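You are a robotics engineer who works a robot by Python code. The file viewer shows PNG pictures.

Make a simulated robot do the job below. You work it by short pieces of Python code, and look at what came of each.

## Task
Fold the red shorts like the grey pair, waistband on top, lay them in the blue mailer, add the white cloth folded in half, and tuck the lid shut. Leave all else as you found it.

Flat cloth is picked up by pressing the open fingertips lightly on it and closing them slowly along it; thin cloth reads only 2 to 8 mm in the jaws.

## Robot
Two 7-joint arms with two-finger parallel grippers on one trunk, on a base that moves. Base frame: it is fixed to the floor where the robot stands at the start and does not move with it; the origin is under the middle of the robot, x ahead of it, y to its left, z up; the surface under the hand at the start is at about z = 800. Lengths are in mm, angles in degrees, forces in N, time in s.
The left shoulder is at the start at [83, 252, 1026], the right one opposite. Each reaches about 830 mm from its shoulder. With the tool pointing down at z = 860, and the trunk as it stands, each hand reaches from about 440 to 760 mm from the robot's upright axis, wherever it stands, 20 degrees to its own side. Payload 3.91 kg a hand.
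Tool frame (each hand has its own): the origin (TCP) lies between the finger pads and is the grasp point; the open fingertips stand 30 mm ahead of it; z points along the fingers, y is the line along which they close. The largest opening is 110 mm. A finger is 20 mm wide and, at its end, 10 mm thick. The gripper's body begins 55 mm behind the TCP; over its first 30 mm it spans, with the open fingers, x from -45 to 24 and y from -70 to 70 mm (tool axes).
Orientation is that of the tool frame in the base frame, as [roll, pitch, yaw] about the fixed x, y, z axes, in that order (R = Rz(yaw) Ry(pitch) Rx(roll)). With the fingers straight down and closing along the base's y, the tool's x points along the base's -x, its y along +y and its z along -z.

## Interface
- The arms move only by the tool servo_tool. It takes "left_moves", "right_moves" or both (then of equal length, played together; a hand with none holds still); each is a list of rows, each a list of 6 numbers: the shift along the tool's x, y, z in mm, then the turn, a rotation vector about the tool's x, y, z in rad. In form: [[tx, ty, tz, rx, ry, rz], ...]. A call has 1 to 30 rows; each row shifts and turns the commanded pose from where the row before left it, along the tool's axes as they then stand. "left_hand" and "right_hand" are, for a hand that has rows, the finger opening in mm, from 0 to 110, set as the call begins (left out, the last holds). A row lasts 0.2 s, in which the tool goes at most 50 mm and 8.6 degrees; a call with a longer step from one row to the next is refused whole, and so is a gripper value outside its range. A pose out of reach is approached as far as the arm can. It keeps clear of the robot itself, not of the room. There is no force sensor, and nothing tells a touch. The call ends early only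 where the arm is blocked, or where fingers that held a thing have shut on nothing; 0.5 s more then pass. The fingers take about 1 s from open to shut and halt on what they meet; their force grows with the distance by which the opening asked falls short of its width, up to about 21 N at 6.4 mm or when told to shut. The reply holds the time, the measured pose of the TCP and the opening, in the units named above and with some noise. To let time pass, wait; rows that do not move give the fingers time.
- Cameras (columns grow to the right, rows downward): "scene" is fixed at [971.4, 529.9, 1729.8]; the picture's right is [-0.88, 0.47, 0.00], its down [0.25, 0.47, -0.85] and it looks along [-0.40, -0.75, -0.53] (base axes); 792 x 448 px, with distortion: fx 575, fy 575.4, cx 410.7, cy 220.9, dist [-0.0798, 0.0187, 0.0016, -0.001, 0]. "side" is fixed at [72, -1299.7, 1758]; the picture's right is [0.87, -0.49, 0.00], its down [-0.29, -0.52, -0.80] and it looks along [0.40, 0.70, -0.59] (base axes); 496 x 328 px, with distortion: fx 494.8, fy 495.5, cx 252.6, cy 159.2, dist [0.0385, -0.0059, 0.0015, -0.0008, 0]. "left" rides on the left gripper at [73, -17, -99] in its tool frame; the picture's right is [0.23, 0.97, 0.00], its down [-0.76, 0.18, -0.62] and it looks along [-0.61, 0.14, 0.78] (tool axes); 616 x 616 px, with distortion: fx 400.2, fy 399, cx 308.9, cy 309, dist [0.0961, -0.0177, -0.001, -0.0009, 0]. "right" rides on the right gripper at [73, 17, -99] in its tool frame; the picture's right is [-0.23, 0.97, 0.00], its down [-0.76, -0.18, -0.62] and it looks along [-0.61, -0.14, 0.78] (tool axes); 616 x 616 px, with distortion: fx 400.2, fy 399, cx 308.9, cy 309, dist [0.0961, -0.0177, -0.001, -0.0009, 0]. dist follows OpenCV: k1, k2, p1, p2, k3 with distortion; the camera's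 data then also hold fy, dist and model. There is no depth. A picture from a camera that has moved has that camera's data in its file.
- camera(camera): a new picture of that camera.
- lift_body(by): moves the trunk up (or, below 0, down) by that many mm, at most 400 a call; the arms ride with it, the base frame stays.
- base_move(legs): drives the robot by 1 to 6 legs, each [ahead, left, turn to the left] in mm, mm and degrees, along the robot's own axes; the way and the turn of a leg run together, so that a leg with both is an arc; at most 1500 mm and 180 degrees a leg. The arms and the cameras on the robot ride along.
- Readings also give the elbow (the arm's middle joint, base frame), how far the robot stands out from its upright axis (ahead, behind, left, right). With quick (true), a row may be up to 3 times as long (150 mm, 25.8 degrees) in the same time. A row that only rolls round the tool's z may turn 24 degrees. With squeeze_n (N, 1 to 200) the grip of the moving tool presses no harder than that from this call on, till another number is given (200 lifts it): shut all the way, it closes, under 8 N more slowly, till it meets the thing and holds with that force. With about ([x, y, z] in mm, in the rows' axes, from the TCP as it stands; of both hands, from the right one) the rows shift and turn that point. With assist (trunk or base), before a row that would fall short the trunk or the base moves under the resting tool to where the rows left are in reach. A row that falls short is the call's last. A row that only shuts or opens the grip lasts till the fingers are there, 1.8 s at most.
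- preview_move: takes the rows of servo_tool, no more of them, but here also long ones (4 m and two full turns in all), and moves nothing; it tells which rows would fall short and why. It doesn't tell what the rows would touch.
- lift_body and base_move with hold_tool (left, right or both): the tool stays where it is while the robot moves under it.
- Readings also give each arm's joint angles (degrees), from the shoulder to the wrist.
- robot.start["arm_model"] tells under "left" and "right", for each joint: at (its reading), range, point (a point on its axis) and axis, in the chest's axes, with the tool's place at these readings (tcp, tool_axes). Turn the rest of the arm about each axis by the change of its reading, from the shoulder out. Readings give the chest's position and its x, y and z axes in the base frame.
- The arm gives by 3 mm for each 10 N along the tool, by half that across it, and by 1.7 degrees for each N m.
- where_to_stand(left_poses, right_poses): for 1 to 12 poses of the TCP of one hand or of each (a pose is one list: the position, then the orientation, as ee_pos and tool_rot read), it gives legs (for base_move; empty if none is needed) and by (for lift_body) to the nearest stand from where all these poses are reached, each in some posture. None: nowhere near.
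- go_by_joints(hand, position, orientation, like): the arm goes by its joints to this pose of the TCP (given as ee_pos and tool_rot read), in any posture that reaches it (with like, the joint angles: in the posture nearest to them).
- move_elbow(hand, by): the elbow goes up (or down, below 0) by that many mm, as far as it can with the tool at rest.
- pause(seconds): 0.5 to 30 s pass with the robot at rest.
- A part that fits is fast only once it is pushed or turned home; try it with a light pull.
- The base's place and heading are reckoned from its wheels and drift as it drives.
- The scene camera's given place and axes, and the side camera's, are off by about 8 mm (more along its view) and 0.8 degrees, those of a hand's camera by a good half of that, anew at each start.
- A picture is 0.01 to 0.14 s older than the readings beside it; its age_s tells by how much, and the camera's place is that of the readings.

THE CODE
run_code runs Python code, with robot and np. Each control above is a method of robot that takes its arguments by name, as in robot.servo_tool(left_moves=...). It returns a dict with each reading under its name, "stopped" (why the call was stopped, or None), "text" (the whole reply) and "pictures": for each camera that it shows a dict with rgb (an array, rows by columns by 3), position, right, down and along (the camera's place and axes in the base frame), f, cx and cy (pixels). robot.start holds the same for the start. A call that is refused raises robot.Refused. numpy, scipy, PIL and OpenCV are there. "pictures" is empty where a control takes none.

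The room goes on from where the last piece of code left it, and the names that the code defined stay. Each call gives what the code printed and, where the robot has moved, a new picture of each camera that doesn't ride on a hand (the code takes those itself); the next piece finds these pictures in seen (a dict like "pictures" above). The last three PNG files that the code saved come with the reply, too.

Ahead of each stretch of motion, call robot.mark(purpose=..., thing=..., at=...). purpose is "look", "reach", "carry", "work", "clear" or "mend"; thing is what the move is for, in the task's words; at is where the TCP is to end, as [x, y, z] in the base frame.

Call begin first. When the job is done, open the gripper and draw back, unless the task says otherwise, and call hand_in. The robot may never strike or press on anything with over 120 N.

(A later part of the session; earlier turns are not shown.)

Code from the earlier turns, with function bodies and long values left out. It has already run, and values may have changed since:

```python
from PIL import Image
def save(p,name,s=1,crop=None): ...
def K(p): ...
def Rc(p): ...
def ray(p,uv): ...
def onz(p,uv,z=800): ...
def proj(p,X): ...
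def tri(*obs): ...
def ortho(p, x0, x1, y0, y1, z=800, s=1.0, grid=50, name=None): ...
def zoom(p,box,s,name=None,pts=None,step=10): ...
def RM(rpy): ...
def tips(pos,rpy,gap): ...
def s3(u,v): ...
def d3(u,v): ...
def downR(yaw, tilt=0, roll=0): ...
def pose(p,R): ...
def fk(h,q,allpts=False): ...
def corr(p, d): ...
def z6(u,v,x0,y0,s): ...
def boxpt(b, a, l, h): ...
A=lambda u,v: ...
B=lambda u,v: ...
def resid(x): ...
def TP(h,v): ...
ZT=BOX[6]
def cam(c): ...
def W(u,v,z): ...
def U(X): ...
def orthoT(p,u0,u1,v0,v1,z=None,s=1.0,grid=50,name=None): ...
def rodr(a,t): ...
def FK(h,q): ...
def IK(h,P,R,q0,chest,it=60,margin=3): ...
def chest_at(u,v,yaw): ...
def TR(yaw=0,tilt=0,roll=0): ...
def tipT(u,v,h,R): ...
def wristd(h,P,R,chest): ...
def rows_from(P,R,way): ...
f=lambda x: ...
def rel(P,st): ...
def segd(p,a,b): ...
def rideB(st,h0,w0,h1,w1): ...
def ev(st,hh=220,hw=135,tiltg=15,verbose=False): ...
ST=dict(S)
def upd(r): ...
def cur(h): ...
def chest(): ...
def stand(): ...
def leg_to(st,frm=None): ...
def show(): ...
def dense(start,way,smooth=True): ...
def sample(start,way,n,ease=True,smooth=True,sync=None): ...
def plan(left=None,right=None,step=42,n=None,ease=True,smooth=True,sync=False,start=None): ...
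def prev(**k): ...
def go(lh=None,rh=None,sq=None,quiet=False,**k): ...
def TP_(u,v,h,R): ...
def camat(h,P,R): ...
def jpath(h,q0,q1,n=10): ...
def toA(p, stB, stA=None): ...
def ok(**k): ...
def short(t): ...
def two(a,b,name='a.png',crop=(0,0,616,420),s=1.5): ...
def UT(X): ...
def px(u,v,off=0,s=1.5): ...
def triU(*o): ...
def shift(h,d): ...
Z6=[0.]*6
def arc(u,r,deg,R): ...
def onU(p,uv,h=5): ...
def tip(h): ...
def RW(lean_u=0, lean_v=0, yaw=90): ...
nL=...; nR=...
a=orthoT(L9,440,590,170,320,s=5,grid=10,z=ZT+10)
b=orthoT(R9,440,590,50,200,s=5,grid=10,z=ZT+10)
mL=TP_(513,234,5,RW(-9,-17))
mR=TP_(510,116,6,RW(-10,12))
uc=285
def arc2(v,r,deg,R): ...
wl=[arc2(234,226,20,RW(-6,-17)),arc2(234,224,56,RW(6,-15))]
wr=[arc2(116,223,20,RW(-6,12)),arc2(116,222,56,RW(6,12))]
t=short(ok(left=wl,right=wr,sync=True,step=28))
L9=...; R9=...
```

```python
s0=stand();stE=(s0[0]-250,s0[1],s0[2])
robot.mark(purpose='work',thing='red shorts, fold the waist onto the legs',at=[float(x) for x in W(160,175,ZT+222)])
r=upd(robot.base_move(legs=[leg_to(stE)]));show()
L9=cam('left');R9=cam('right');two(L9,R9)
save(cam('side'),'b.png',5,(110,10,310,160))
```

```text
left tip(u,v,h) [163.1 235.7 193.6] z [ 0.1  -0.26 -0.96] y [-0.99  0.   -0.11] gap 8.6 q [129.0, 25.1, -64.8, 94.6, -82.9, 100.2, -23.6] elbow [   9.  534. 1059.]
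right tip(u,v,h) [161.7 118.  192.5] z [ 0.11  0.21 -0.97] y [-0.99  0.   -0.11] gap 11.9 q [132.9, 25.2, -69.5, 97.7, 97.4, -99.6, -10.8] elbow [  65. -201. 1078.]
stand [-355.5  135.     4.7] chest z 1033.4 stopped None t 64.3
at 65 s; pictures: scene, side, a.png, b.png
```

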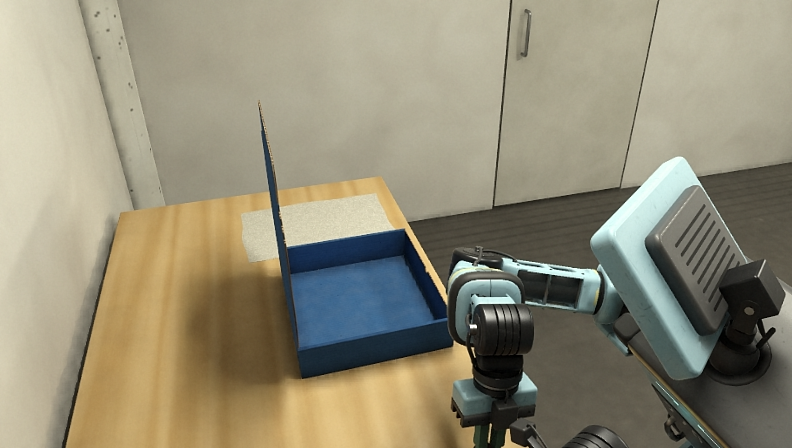

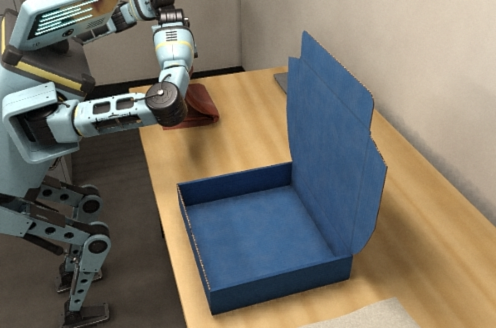

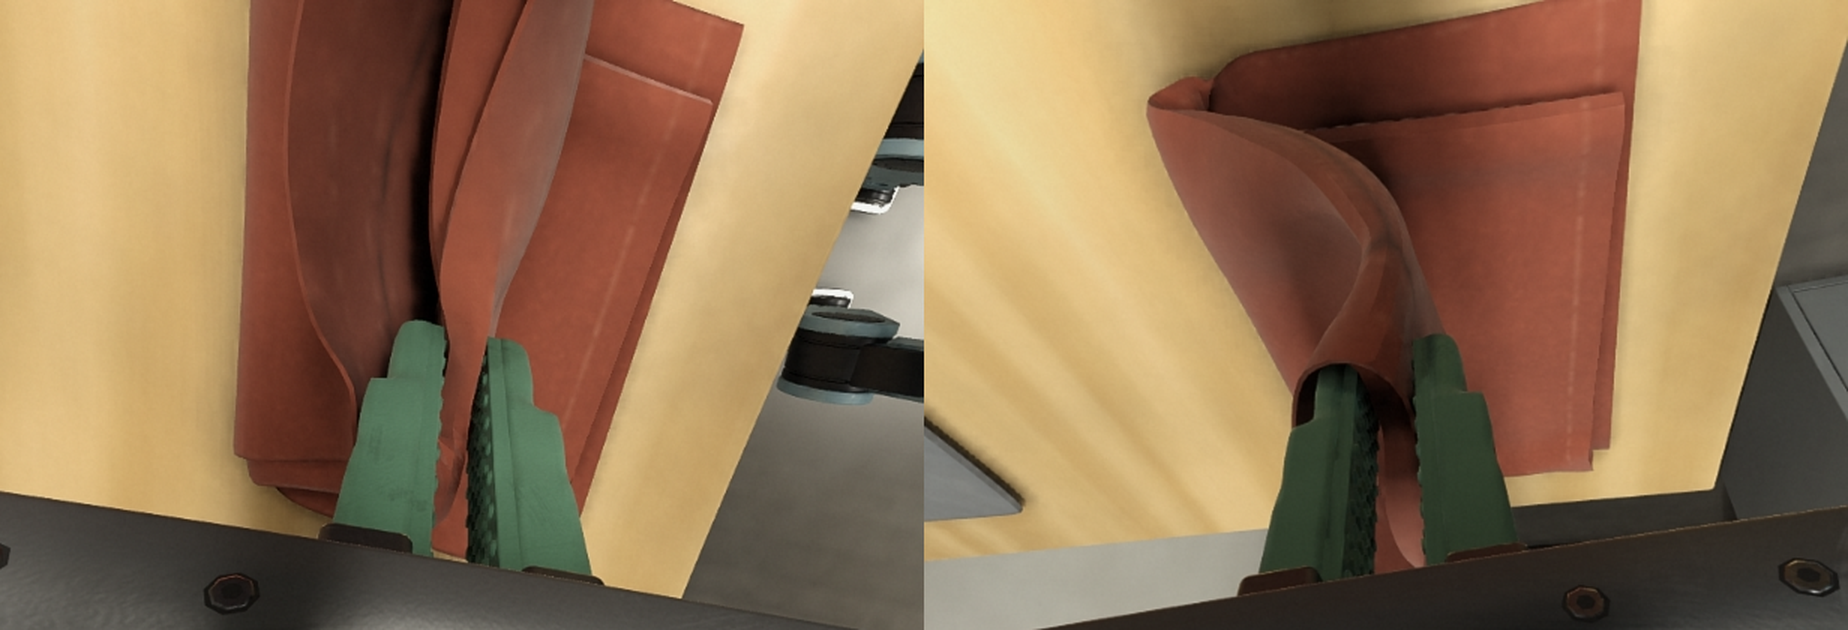

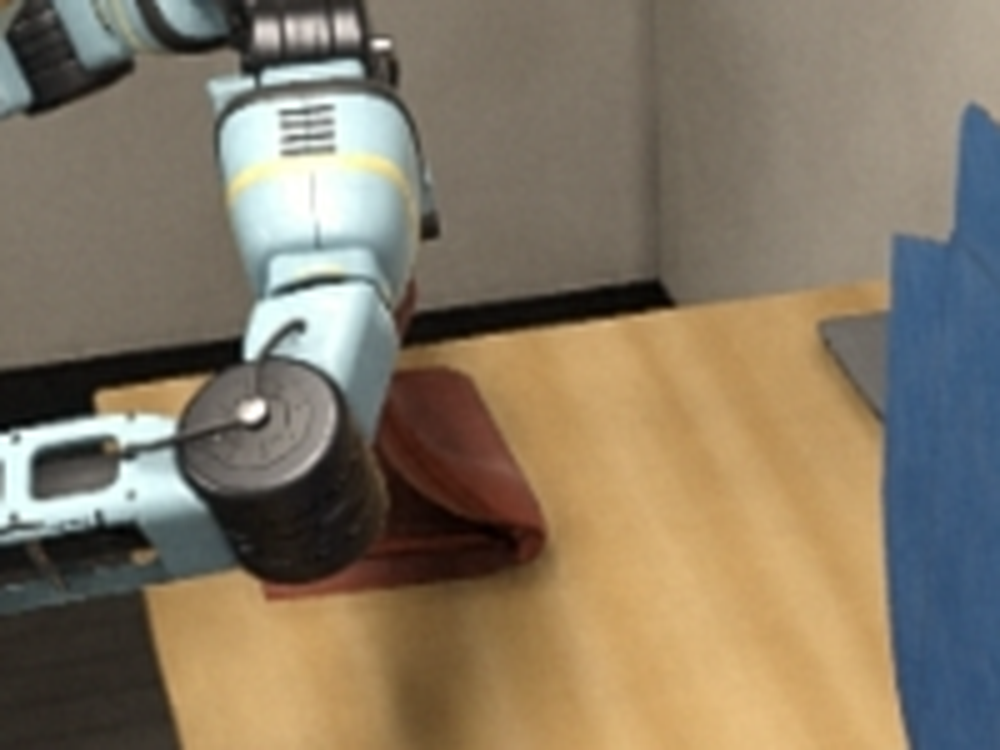

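```python
print('lower hem in',onU(L9,px(743,26),6),'upper hem in',onU(L9,px(713,102),13),'table edge',onU(L9,px(800,300),2.5),onU(R9,px(1716,489,924),2.5))
print('hem out',onU(R9,px(1609,448,924),6),onU(R9,px(1592,470,924),12),'fold R',onU(R9,px(1147,105,924),25),'fold L',onU(L9,px(235,450),25),onU(L9,px(250,0),25))
a=orthoT(L9,-20,340,60,460,s=2,grid=20,z=ZT+12);b=orthoT(R9,-20,340,60,460,s=2,grid=20,z=ZT+12)
Image.fromarray(np.hstack([a,b])).save('b.png')
```

```text
lower hem in [ 74.5 108.2   6. ] upper hem in [ 77.8 137.4  13. ] table edge [ -0.3 208.3   2.5] [-17.2 454.5   2.5]
hem out [ 65.6 385.4   6. ] [ 77.8 402.8  12. ] fold R [273.1  99.3  25. ] fold L [275.4 350.7  25. ] [279.7 145.8  25. ]
at 65 s; pictures: b.png
```

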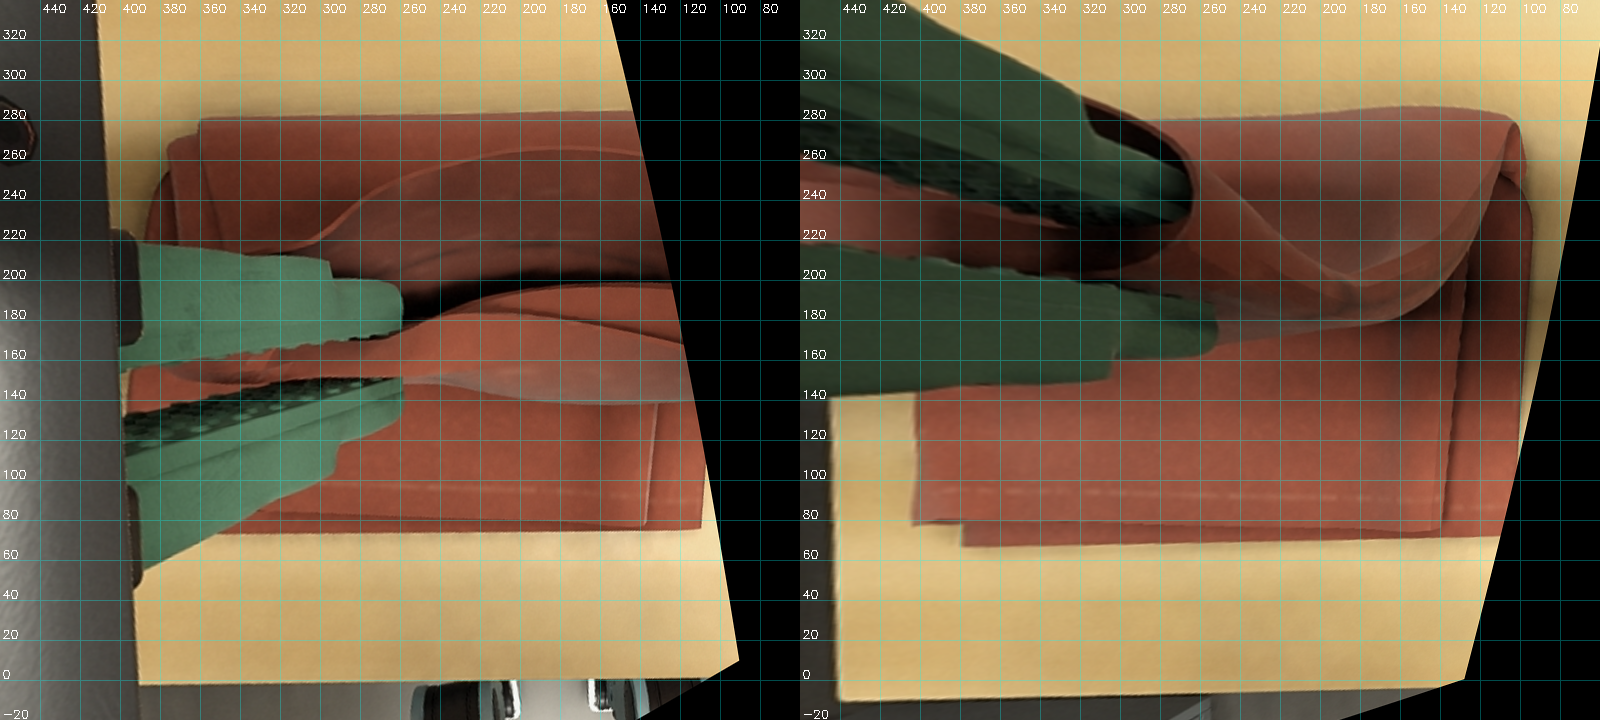

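```python
wl=[TP_(95,237,118,RW(26,-15)),TP_(65,238,30,RW(38,-15))];wr=[TP_(95,119,118,RW(26,12)),TP_(64,120,30,RW(38,12))]
rl=[TP_(50,238,21,RW(18,-14)),TP_(-20,238,15,RW(6,-14)),TP_(-15,245,70,RW(0,-12))];rr=[TP_(50,120,21,RW(18,11)),TP_(-20,120,15,RW(6,11)),TP_(-15,115,70,RW(0,10))]
t=short(ok(left=wl,right=wr,sync=True,step=26));print(t,'|',short(ok(left=wl+rl,right=wr+rr,sync=True,step=40)))
if t=='OK':
    robot.mark(purpose='work',thing='red shorts, lay the waistband on top',at=[float(x) for x in wl[-1][0]])
    go(left=wl,right=wr,sync=True,step=26)
    L9=cam('left');R9=cam('right');two(L9,R9)
    save(cam('side'),'b.png',6,(110,40,270,160))
```

```text
l:joint 4 at its end (1 is at the shoulder); short by 14.0 | l:joint 4 at its end (1 is at the shoulder); short by 6.0
at 65 s; pictures: scene, side
```

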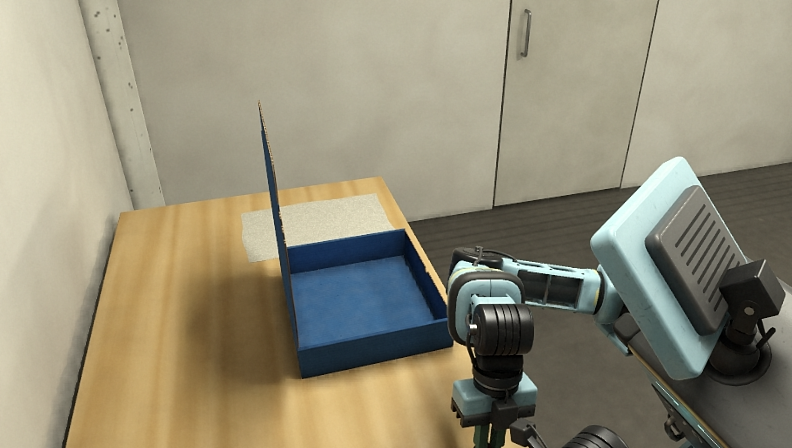

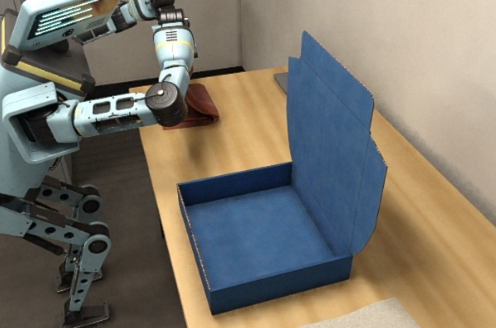

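```python
for ro in(30,26,22):
    wl=[TP_(95,237,118,RW(ro*.65,-13)),TP_(65,238,28,RW(ro,-11))];wr=[TP_(95,119,118,RW(ro*.65,13)),TP_(64,120,28,RW(ro,14))]
    rl=[TP_(48,238,20,RW(15,-11)),TP_(-15,238,15,RW(4,-11)),TP_(-5,245,70,RW(0,-11))];rr=[TP_(48,120,20,RW(15,14)),TP_(-15,120,15,RW(4,14)),TP_(-5,115,70,RW(0,12))]
    t=short(ok(left=wl,right=wr,sync=True,step=26));t2=short(ok(left=wl+rl,right=wr+rr,sync=True,step=40));print(ro,t,'|',t2)
    if t=='OK' and t2=='OK': break
if t=='OK':
    robot.mark(purpose='work',thing='red shorts, lay the waistband on top',at=[float(x) for x in wl[-1][0]])
    go(left=wl,right=wr,sync=True,step=26)
    L9=cam('left');R9=cam('right');two(L9,R9)
    save(cam('side'),'b.png',6,(110,40,270,160))
```

```text
30 OK | OK
left tip(u,v,h) [ 64.3 237.6  27.9] z [ 0.49 -0.2  -0.85] y [-0.87  0.   -0.5 ] gap 8.6 q [112.0, 35.8, -80.8, 140.4, -126.0, 90.8, 2.9] elbow [-26. 586. 965.]
right tip(u,v,h) [ 64.  120.4  28.4] z [ 0.48  0.25 -0.84] y [-0.87  0.   -0.5 ] gap 11.9 q [118.4, 29.8, -87.9, 140.3, 53.1, -91.9, 19.7] elbow [  59. -224.  992.]
stand [-356.   135.     4.7] chest z 1034.1 stopped None t 67.1
at 67 s; pictures: scene, side, a.png, b.png
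```

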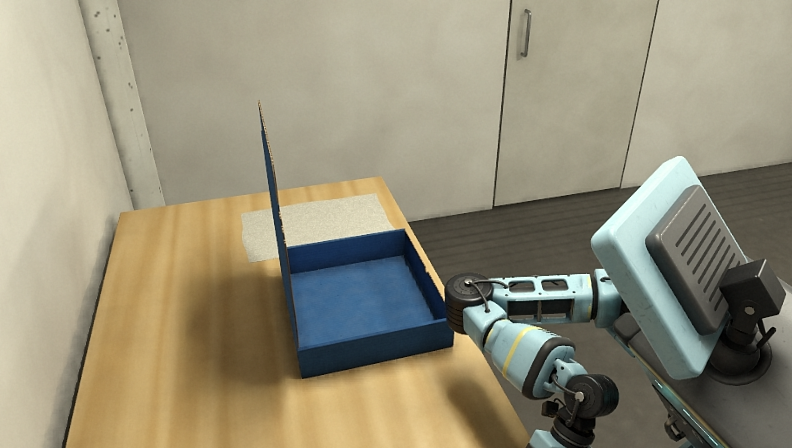

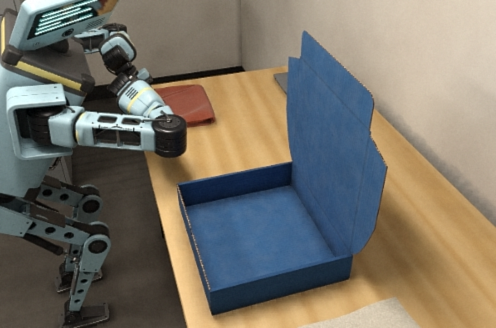

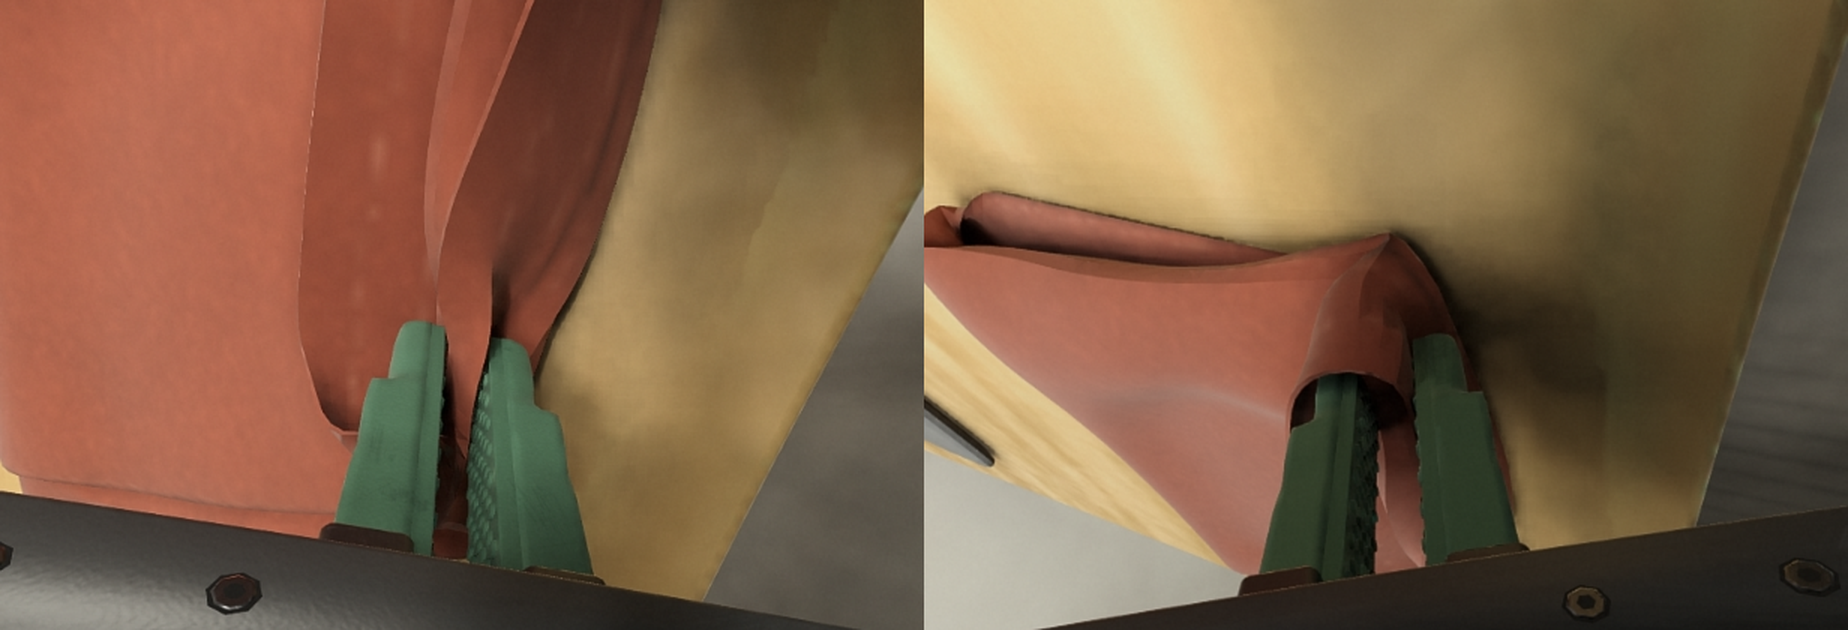

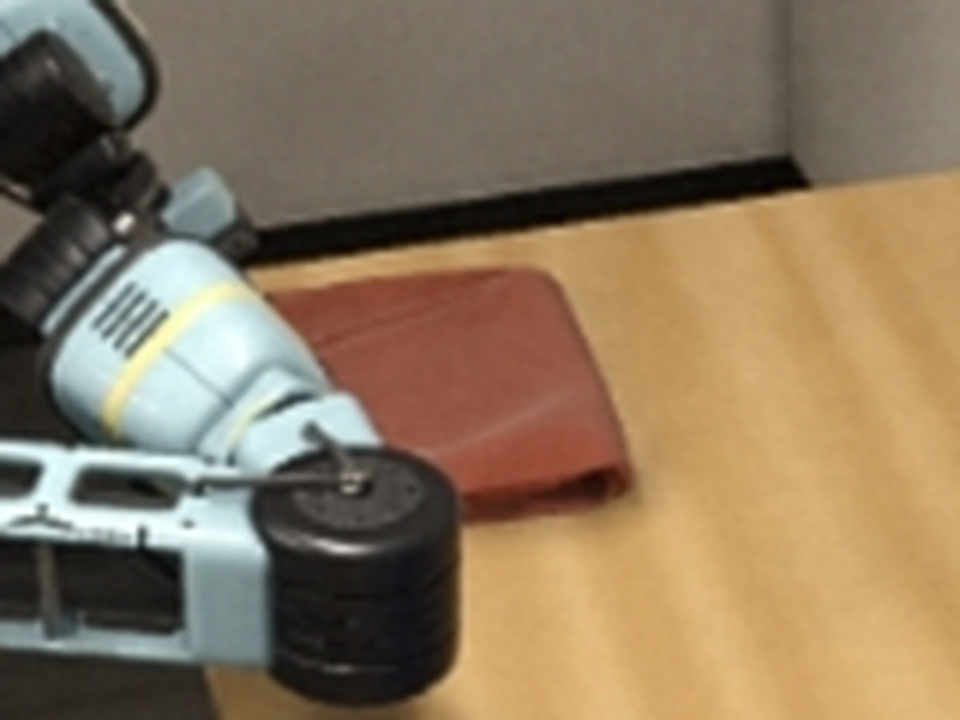

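```python
wl=[TP_(30,238,20,RW(20,-11))];wr=[TP_(29,120,20,RW(20,14))]
rl=[TP_(15,238,18,RW(14,-11)),TP_(-32,238,15,RW(2,-11))];rr=[TP_(15,120,18,RW(14,14)),TP_(-32,120,15,RW(2,14))]
t=short(ok(left=wl+rl,right=wr+rr,sync=True,step=20));print(t)
if t=='OK':
    robot.mark(purpose='work',thing='red shorts, lay the waistband on top',at=[float(x) for x in wl[-1][0]])
    go(left=wl,right=wr,sync=True,step=18)
    L9=cam('left');R9=cam('right');two(L9,R9)
```

```text
OK
left tip(u,v,h) [ 30.3 238.4  20.2] z [ 0.34 -0.19 -0.92] y [-0.94 -0.   -0.34] gap 8.4 q [112.3, 35.3, -79.2, 140.5, -114.9, 91.8, 5.2] elbow [-24. 583. 967.]
right tip(u,v,h) [ 29.6 119.8  19.6] z [ 0.34  0.24 -0.91] y [-0.94 -0.   -0.35] gap 11.7 q [116.9, 29.1, -84.8, 140.5, 63.0, -91.7, 21.3] elbow [  60. -221.  985.]
stand [-355.9  135.1    4.7] chest z 1034.0 stopped None t 68.3
at 68 s; pictures: scene, side, a.png
```

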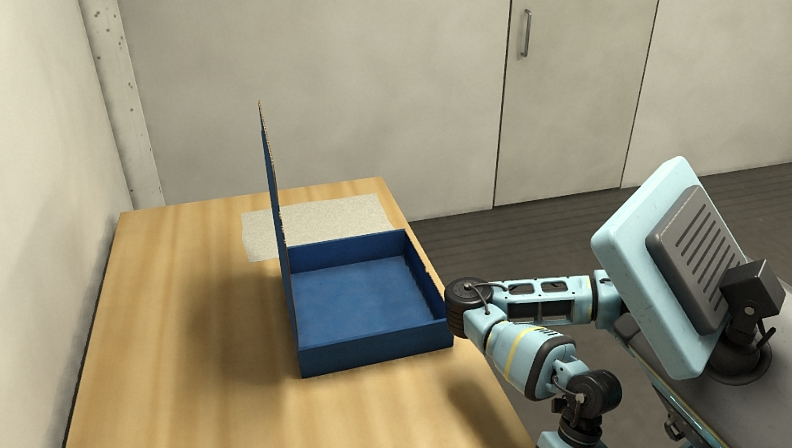

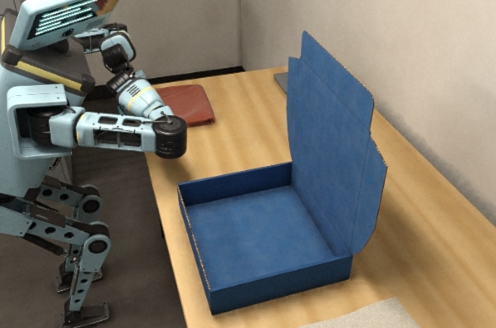

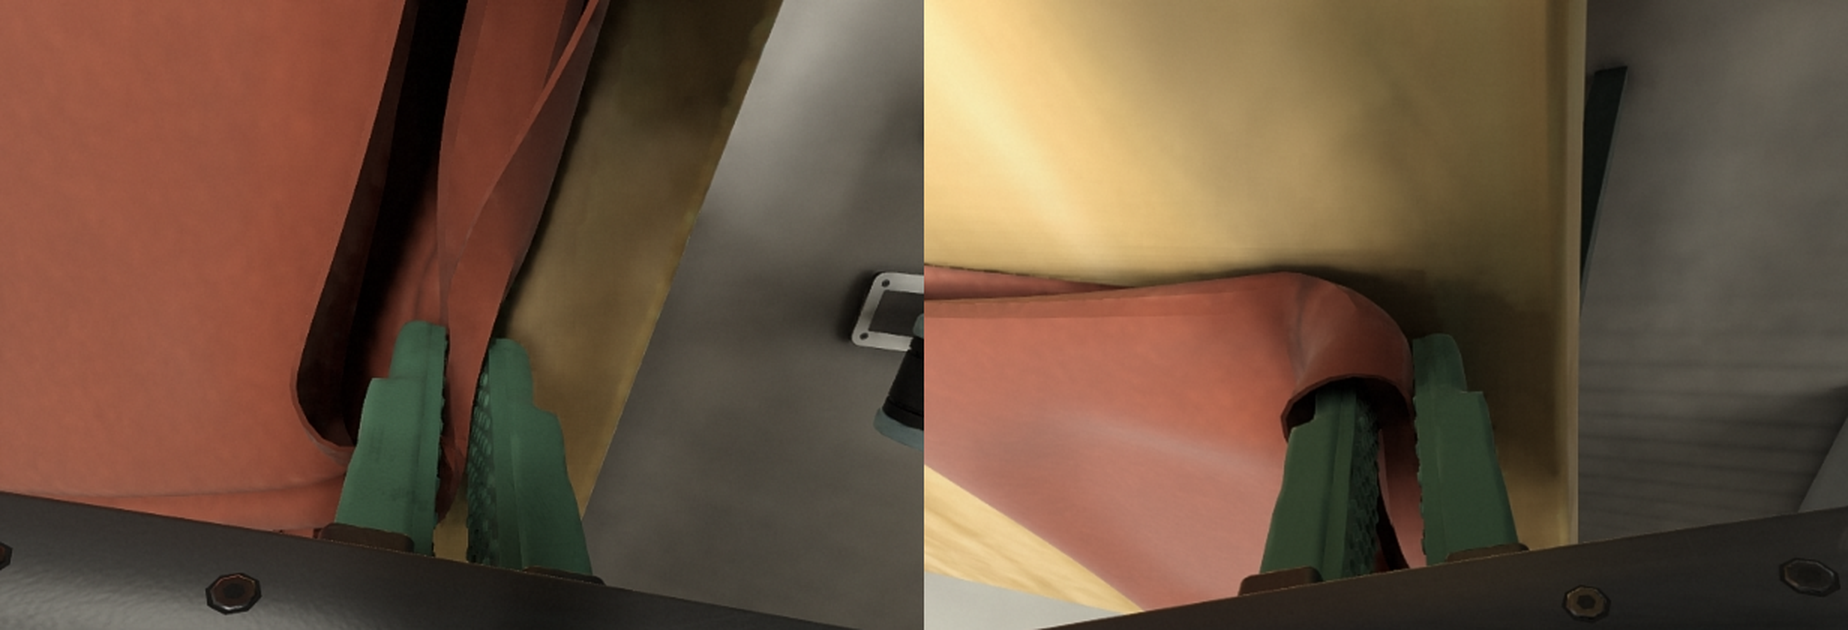

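```python
rl=[TP_(20,238,22,RW(16,-11))];rr=[TP_(19,120,22,RW(16,14))]
rl2=[TP_(-8,240,30,RW(8,-11)),TP_(-12,246,60,RW(4,-11)),TP_(50,275,130,RW(0,-8))];rr2=[TP_(-8,122,30,RW(8,14)),TP_(-12,122,60,RW(4,14)),TP_(50,125,130,RW(0,8))]
t=short(ok(left=rl+rl2,right=rr+rr2,sync=True,step=24));print(t)
if t=='OK':
    robot.mark(purpose='clear',thing='red shorts',at=[float(x) for x in rl2[-1][0]])
    go(left=rl,right=rr,n=2,lh=36,rh=36,quiet=True)
    go(left=rl2,right=rr2,sync=True,step=24)
    L9=cam('left');R9=cam('right');two(L9,R9)
    a=orthoT(L9,-40,320,60,460,s=2,grid=20,z=ZT+14);b=orthoT(R9,-40,320,60,460,s=2,grid=20,z=ZT+14)
    Image.fromarray(np.hstack([a,b])).save('b.png')
```

```text
OK
left tip(u,v,h) [ 50.1 275.2 130.9] z [-0.   -0.14 -0.99] y [-1.  0.  0.] gap 36.3 q [126.6, 36.2, -69.4, 119.6, -75.9, 99.8, -8.6] elbow [ -24.  589. 1043.]
right tip(u,v,h) [ 49.9 125.1 129.7] z [-0.    0.14 -0.99] y [-1. -0.  0.] gap 35.6 q [126.9, 24.7, -70.2, 117.3, 100.7, -99.5, 8.9] elbow [  69. -198. 1046.]
stand [-356.   135.     4.7] chest z 1033.6 stopped None t 71.4
at 71 s; pictures: scene, side, a.png, b.png
```

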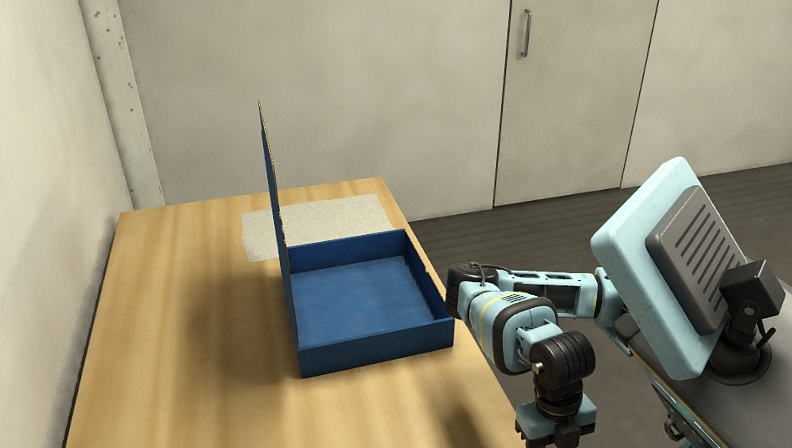

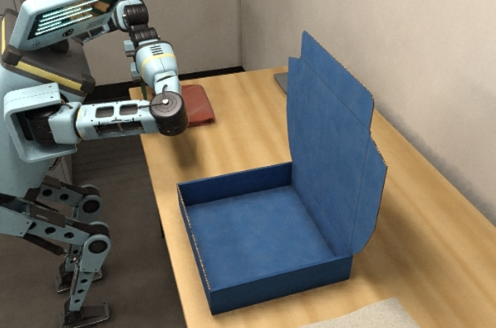

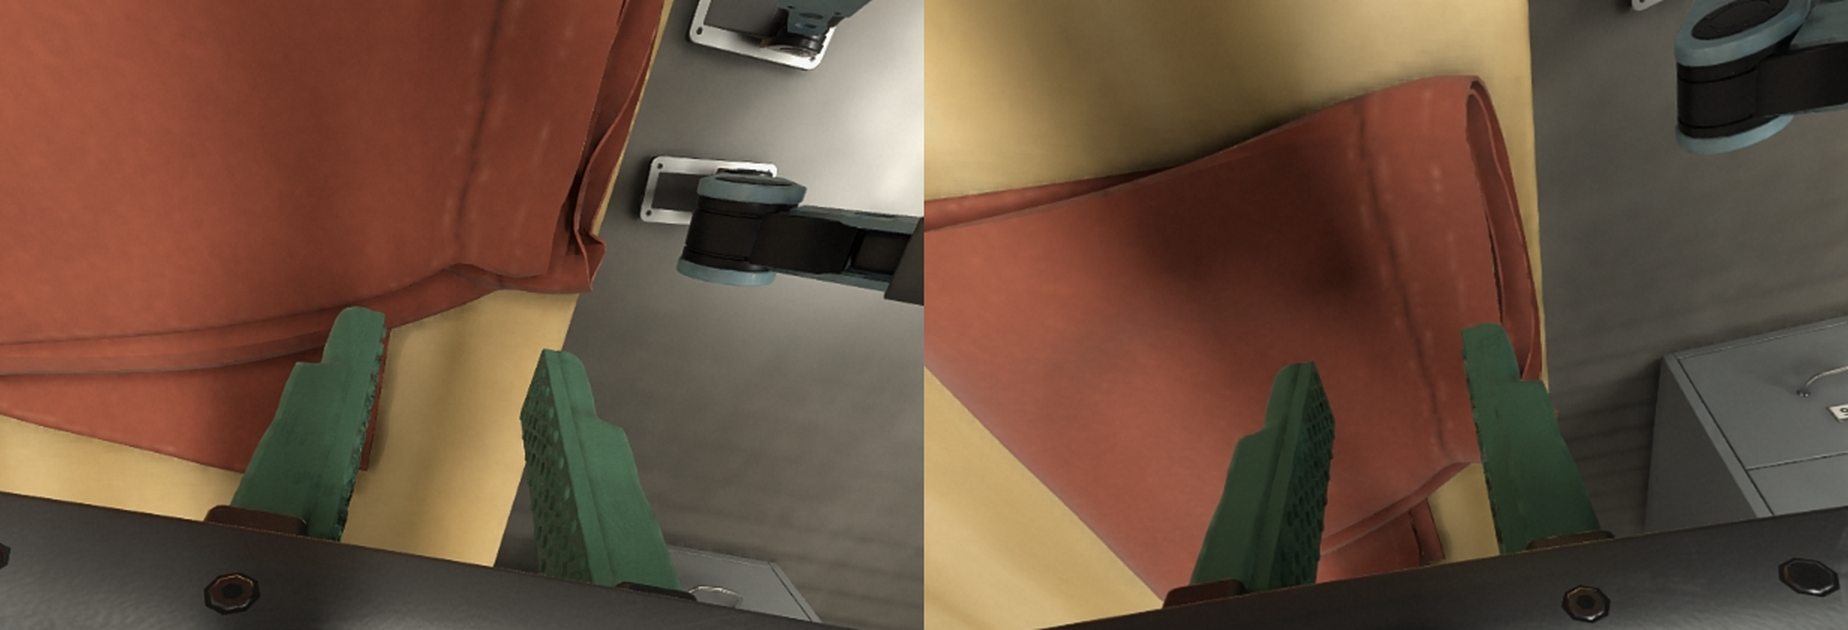

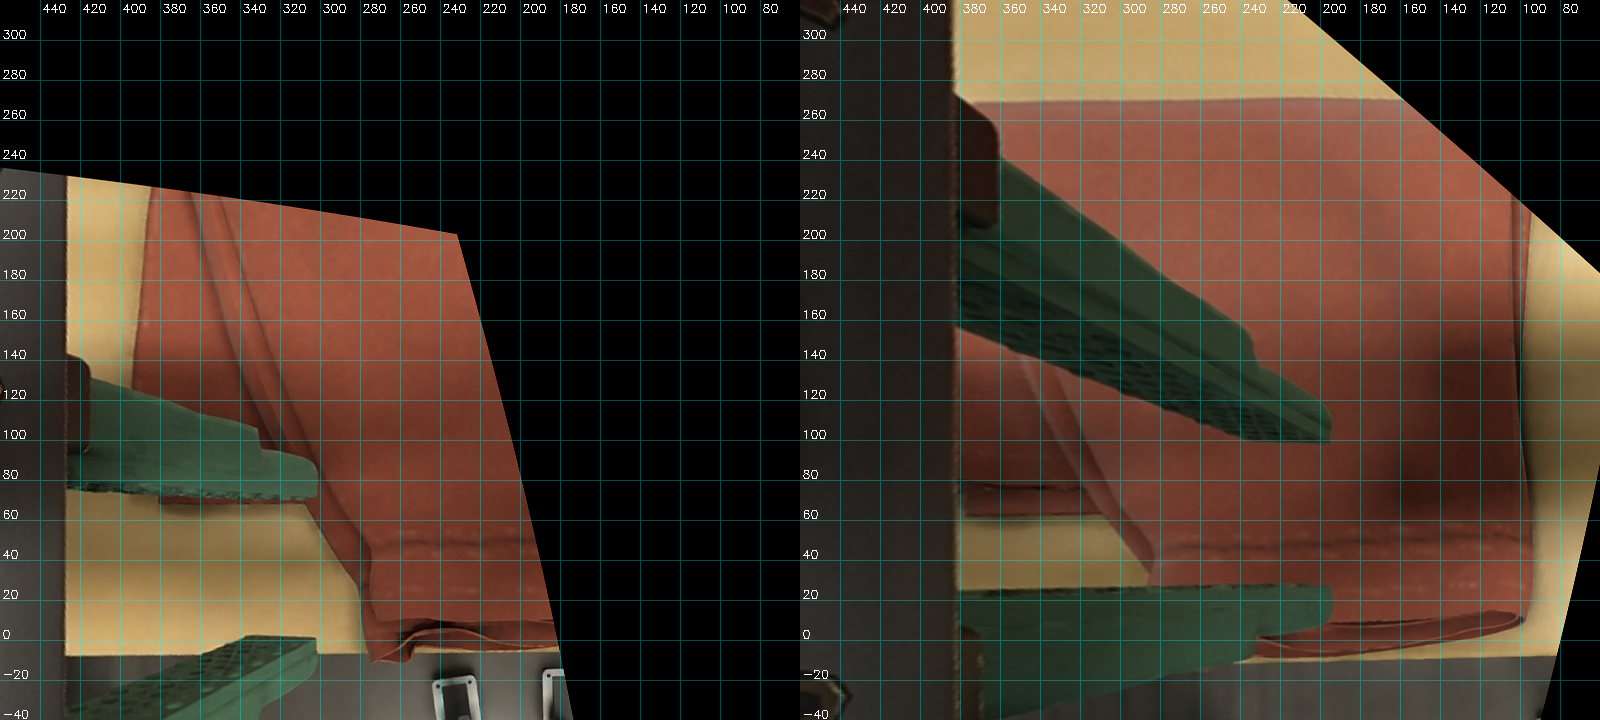

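```python
stF=(-275,232,0)
robot.mark(purpose='reach',thing='folded red shorts',at=[float(x) for x in W(235,232,ZT+45)])
r=upd(robot.base_move(legs=[leg_to(stF)]));show()
hL=TP_(228,325,95,RW(-8,-4));hR=TP_(228,142,95,RW(-8,3))
t=short(ok(left=[hL,TP_(235,325,14,RW(-12,-3)),TP_(215,325,12,RW(-27,-3))],right=[hR,TP_(235,142,14,RW(-12,3)),TP_(215,142,12,RW(-27,3))],sync=True));print(t)
if t=='OK':
    go(left=[hL],right=[hR],lh=76,rh=76)
    L9=cam('left');R9=cam('right');two(L9,R9)
    a=orthoT(L9,100,340,220,460,s=3,grid=20,z=ZT+15);b=orthoT(R9,100,340,60,300,s=3,grid=20,z=ZT+15)
    Image.fromarray(np.hstack([a,b])).save('b.png')
```

```text
left tip(u,v,h) [140.3 339.1 130.2] z [-0.01 -0.14 -0.99] y [-1.    0.08  0.  ] gap 36.3 q [126.5, 36.2, -69.4, 119.7, -76.1, 99.8, -8.5] elbow [  93.  658. 1043.]
right tip(u,v,h) [128.2 190.  129.6] z [ 0.01  0.14 -0.99] y [-1.    0.08 -0.  ] gap 35.6 q [126.9, 24.7, -70.2, 117.5, 100.6, -99.5, 9.0] elbow [ 122. -133. 1046.]
stand [-277.9  229.9   -0.1] chest z 1033.4 stopped None t 73.2
OK
left tip(u,v,h) [228.3 325.3  95.1] z [-0.14 -0.07 -0.99] y [-0.99 -0.    0.14] gap 76.3 q [127.0, 26.7, -79.4, 93.8, -77.6, 100.7, -20.0] elbow [ 118.  607. 1044.]
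right tip(u,v,h) [227.5 142.2  94.9] z [-0.14  0.05 -0.99] y [-0.99 -0.    0.14] gap 75.7 q [126.8, 25.7, -79.2, 93.6, 101.6, -101.7, -19.6] elbow [ 119. -138. 1044.]
stand [-277.6  230.2   -0.1] chest z 1035.9 stopped None t 74.3
at 74 s; pictures: scene, side, a.png, b.png
```

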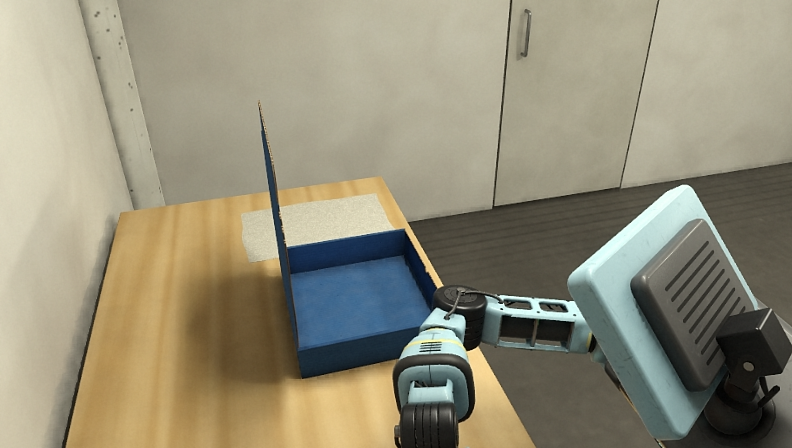

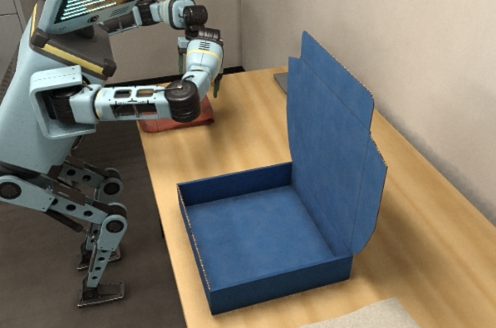

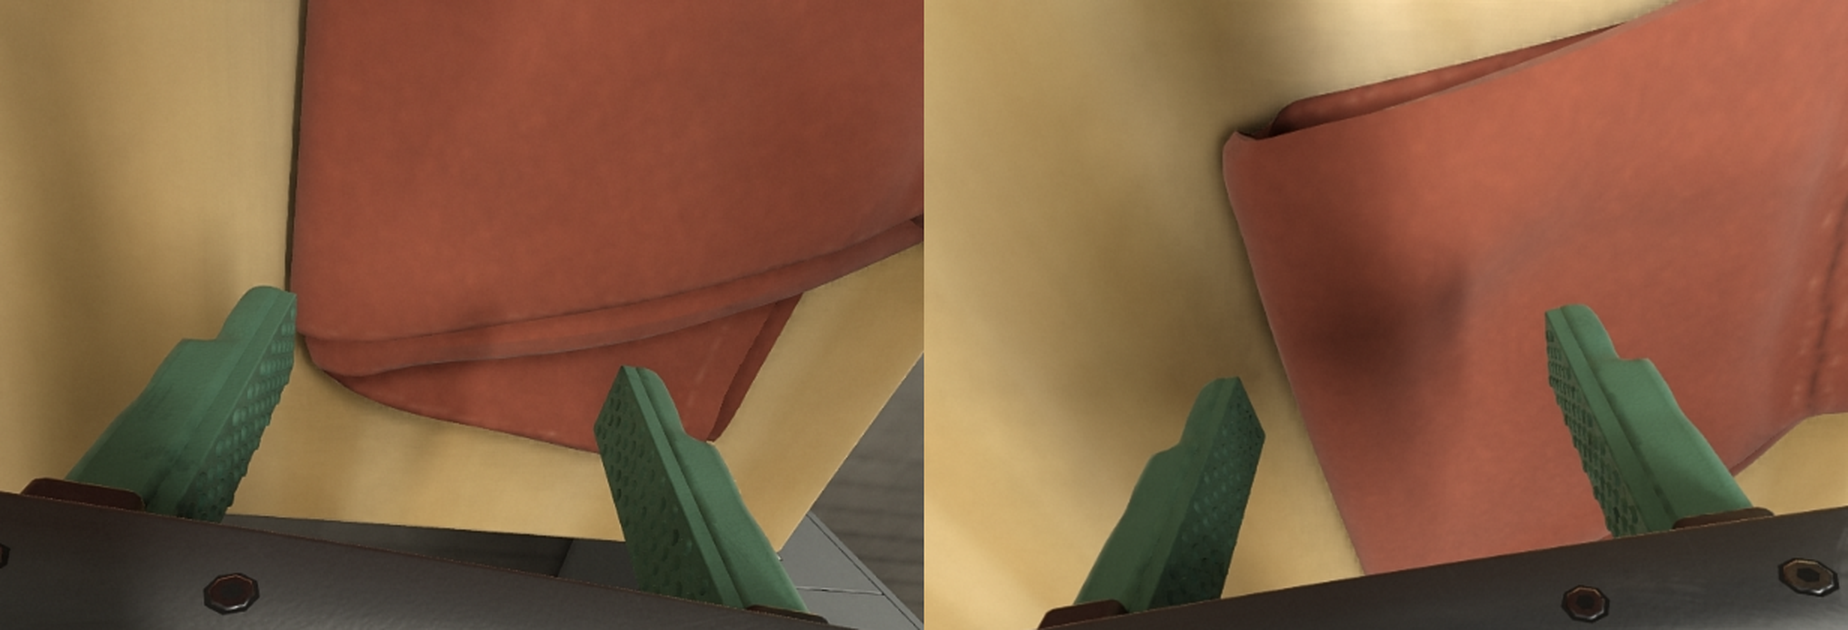

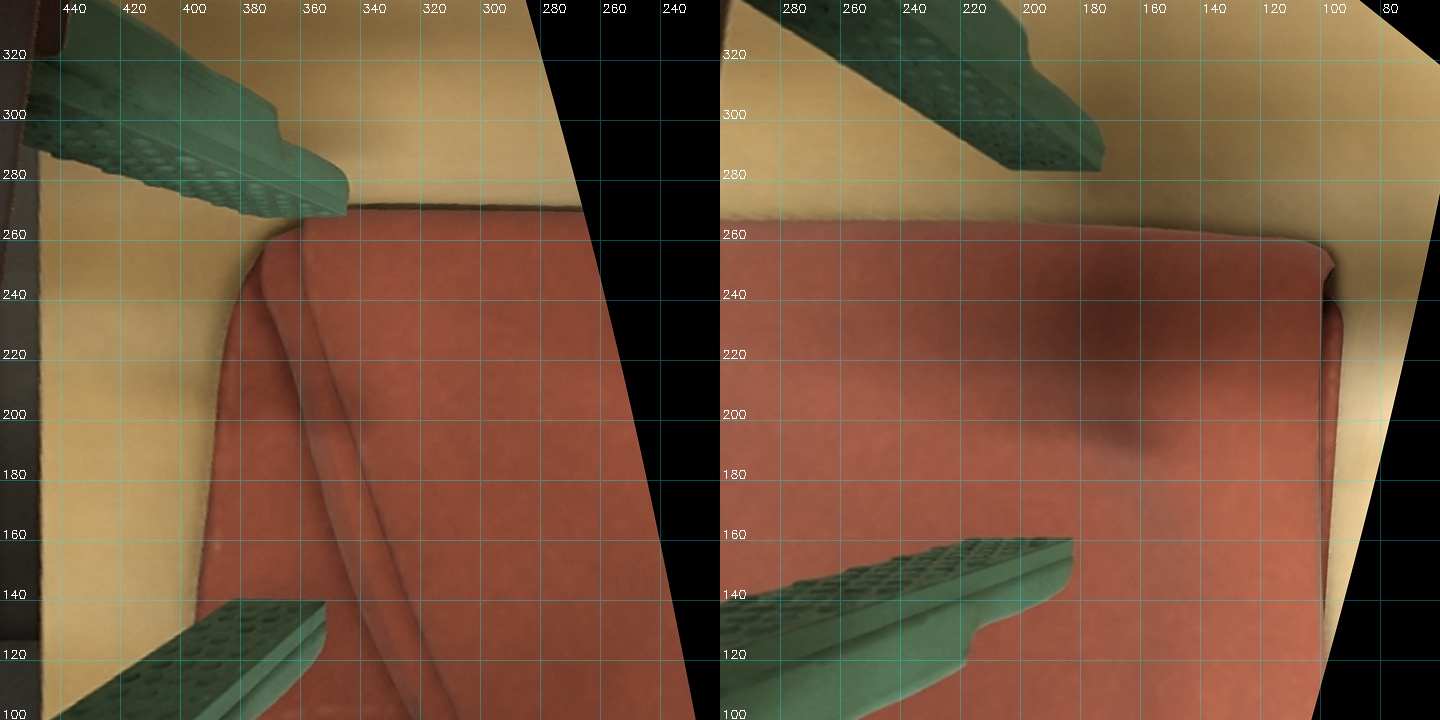

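```python
def pinch(un,v,g,ro,lv,hfar=2.5,press=2.0):
    # near fingertip's inner edge at u=un; far fingertip on the table
    R=RW(-ro,lv);s,c=np.sin(np.radians(ro)),np.cos(np.radians(ro))
    return TP_(un+g/2*c,v,hfar+(g/2+6)*s+10*abs(np.sin(np.radians(lv)))-press,R)
unL,unR=270+4-64.3,264+4-64.3
pL=pinch(unL,315,66,13,-2);pR=pinch(unR,160,66,13,2)
aL=(pL[0]+[0,0,35],pL[1]);aR=(pR[0]+[0,0,35],pR[1])
t=short(ok(left=[aL,pL,pinch(unL,315,28,28,-2)],right=[aR,pR,pinch(unR,160,28,28,2)],sync=True,step=25));print(t)
if t=='OK':
    robot.mark(purpose='reach',thing='folded red shorts',at=[float(x) for x in pL[0]])
    go(left=[aL,pL],right=[aR,pR],sync=True,step=22,lh=66,rh=66)
    print('cmd',UT(pL[0]+30*pL[1][:,2]),UT(pR[0]+30*pR[1][:,2]))
    L9=cam('left');R9=cam('right');two(L9,R9,crop=(100,100,520,380),s=2.2)
```

```text
OK
left tip(u,v,h) [242.1 315.3   9.7] z [-0.22 -0.03 -0.97] y [-0.98  0.01  0.22] gap 66.2 q [119.9, 22.3, -84.1, 86.0, -82.2, 97.8, -25.5] elbow [ 127.  584. 1001.]
right tip(u,v,h) [236.4 160.2  12.3] z [-0.22  0.03 -0.97] y [-0.97  0.    0.22] gap 65.3 q [120.2, 21.2, -84.1, 86.4, 98.4, -97.6, -23.6] elbow [ 129. -113. 1002.]
stand [-277.6  230.2   -0.1] chest z 1034.3 stopped None t 75.8
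cmd [241.9 315.    9.6] [235.9 160.    9.6]
at 76 s; pictures: scene, side, a.png
```

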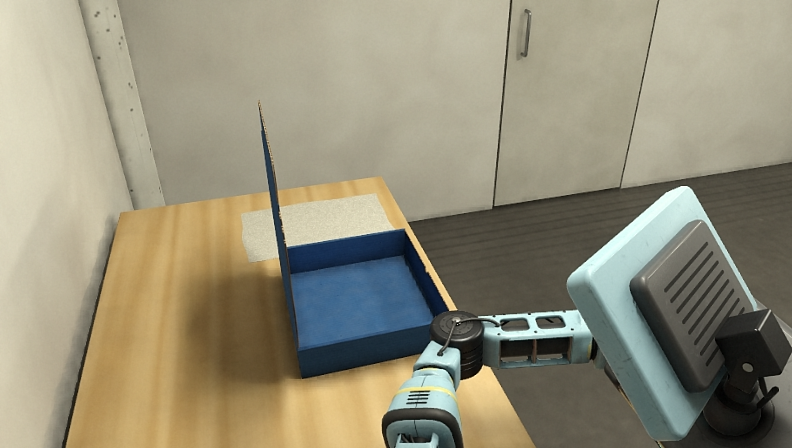

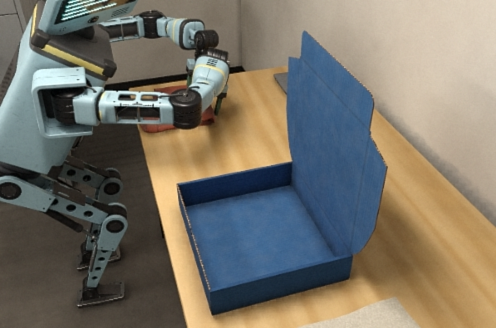

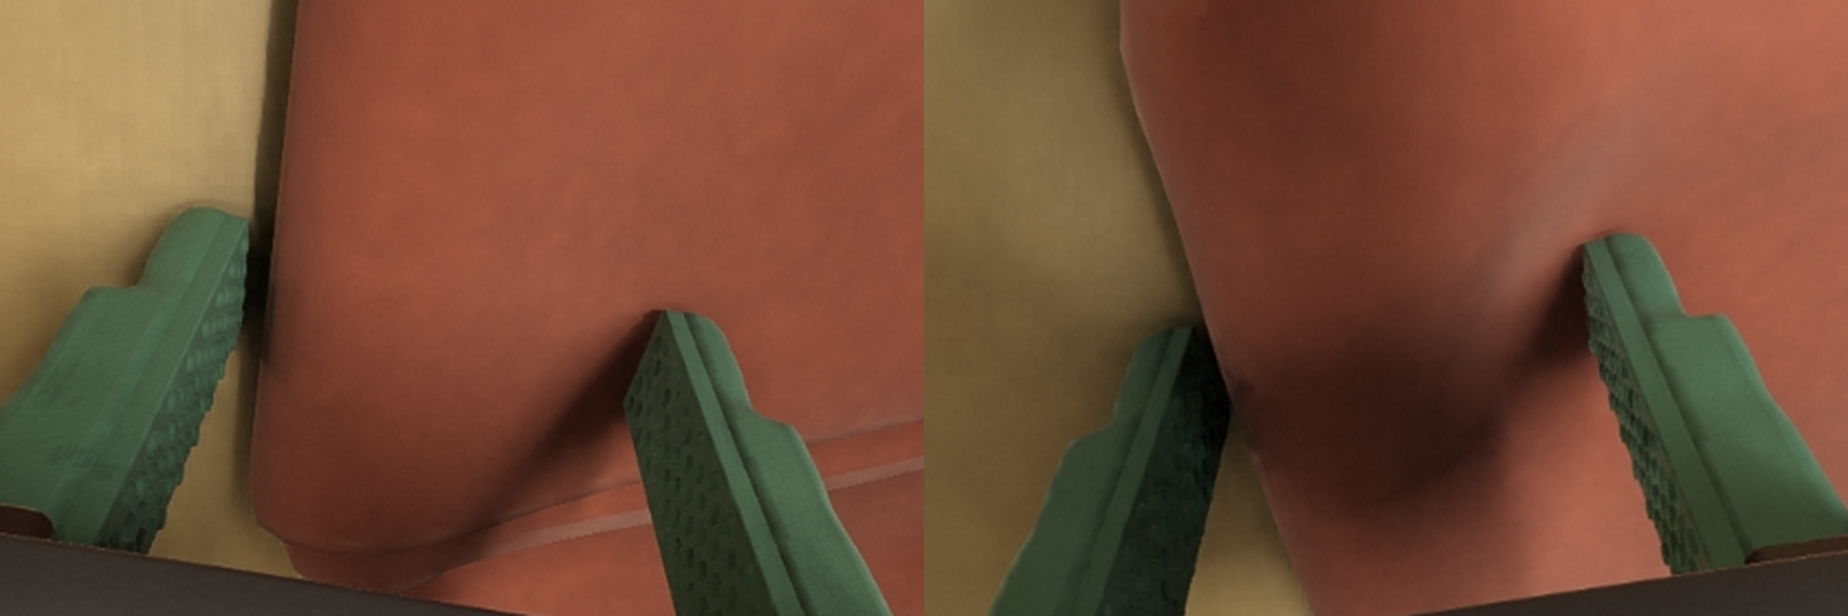

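```python
c0={'left':pL,'right':pR}
def stepto(a,b,lh,rh,n=2,sq=None):
    global c0
    r=go(left=[a],right=[b],n=n,ease=False,start=c0,lh=lh,rh=rh,quiet=True,sq=sq);c0={'left':a,'right':b}
    print('cmd',UT(a[0]+30*a[1][:,2]),UT(b[0]+30*b[1][:,2]),'is',tip('left'),tip('right'),ST['left_finger_gap'],ST['right_finger_gap'],r['stopped'])
stepto(pinch(unL,315,60,13.5,-2,0),pinch(unR,160,60,14,2,3),60,60)
stepto(pinch(unL,315,48,17,-2,0),pinch(unR,160,48,17,2,3),48,48)
stepto(pinch(unL,315,36,22,-2,0),pinch(unR,160,36,22,2,3),36,36)
L9=cam('left');R9=cam('right');two(L9,R9,crop=(100,50,520,380),s=2.2)
```

```text
cmd [238.9 315.    6.8] [232.8 160.   10.1] is [239.7 315.5   9.1] [234.4 159.8  11.8] 59.4 58.3 None
cmd [232.7 315.    7.1] [226.7 160.   10.1] is [235.3 315.6   9.7] [229.5 160.1  12.2] 46.0 46.6 None
cmd [226.4 315.    7.3] [220.4 160.   10.3] is [229.8 315.1  10.4] [223.3 160.   13. ] 36.7 35.2 None
at 79 s; pictures: scene, side, a.png
```

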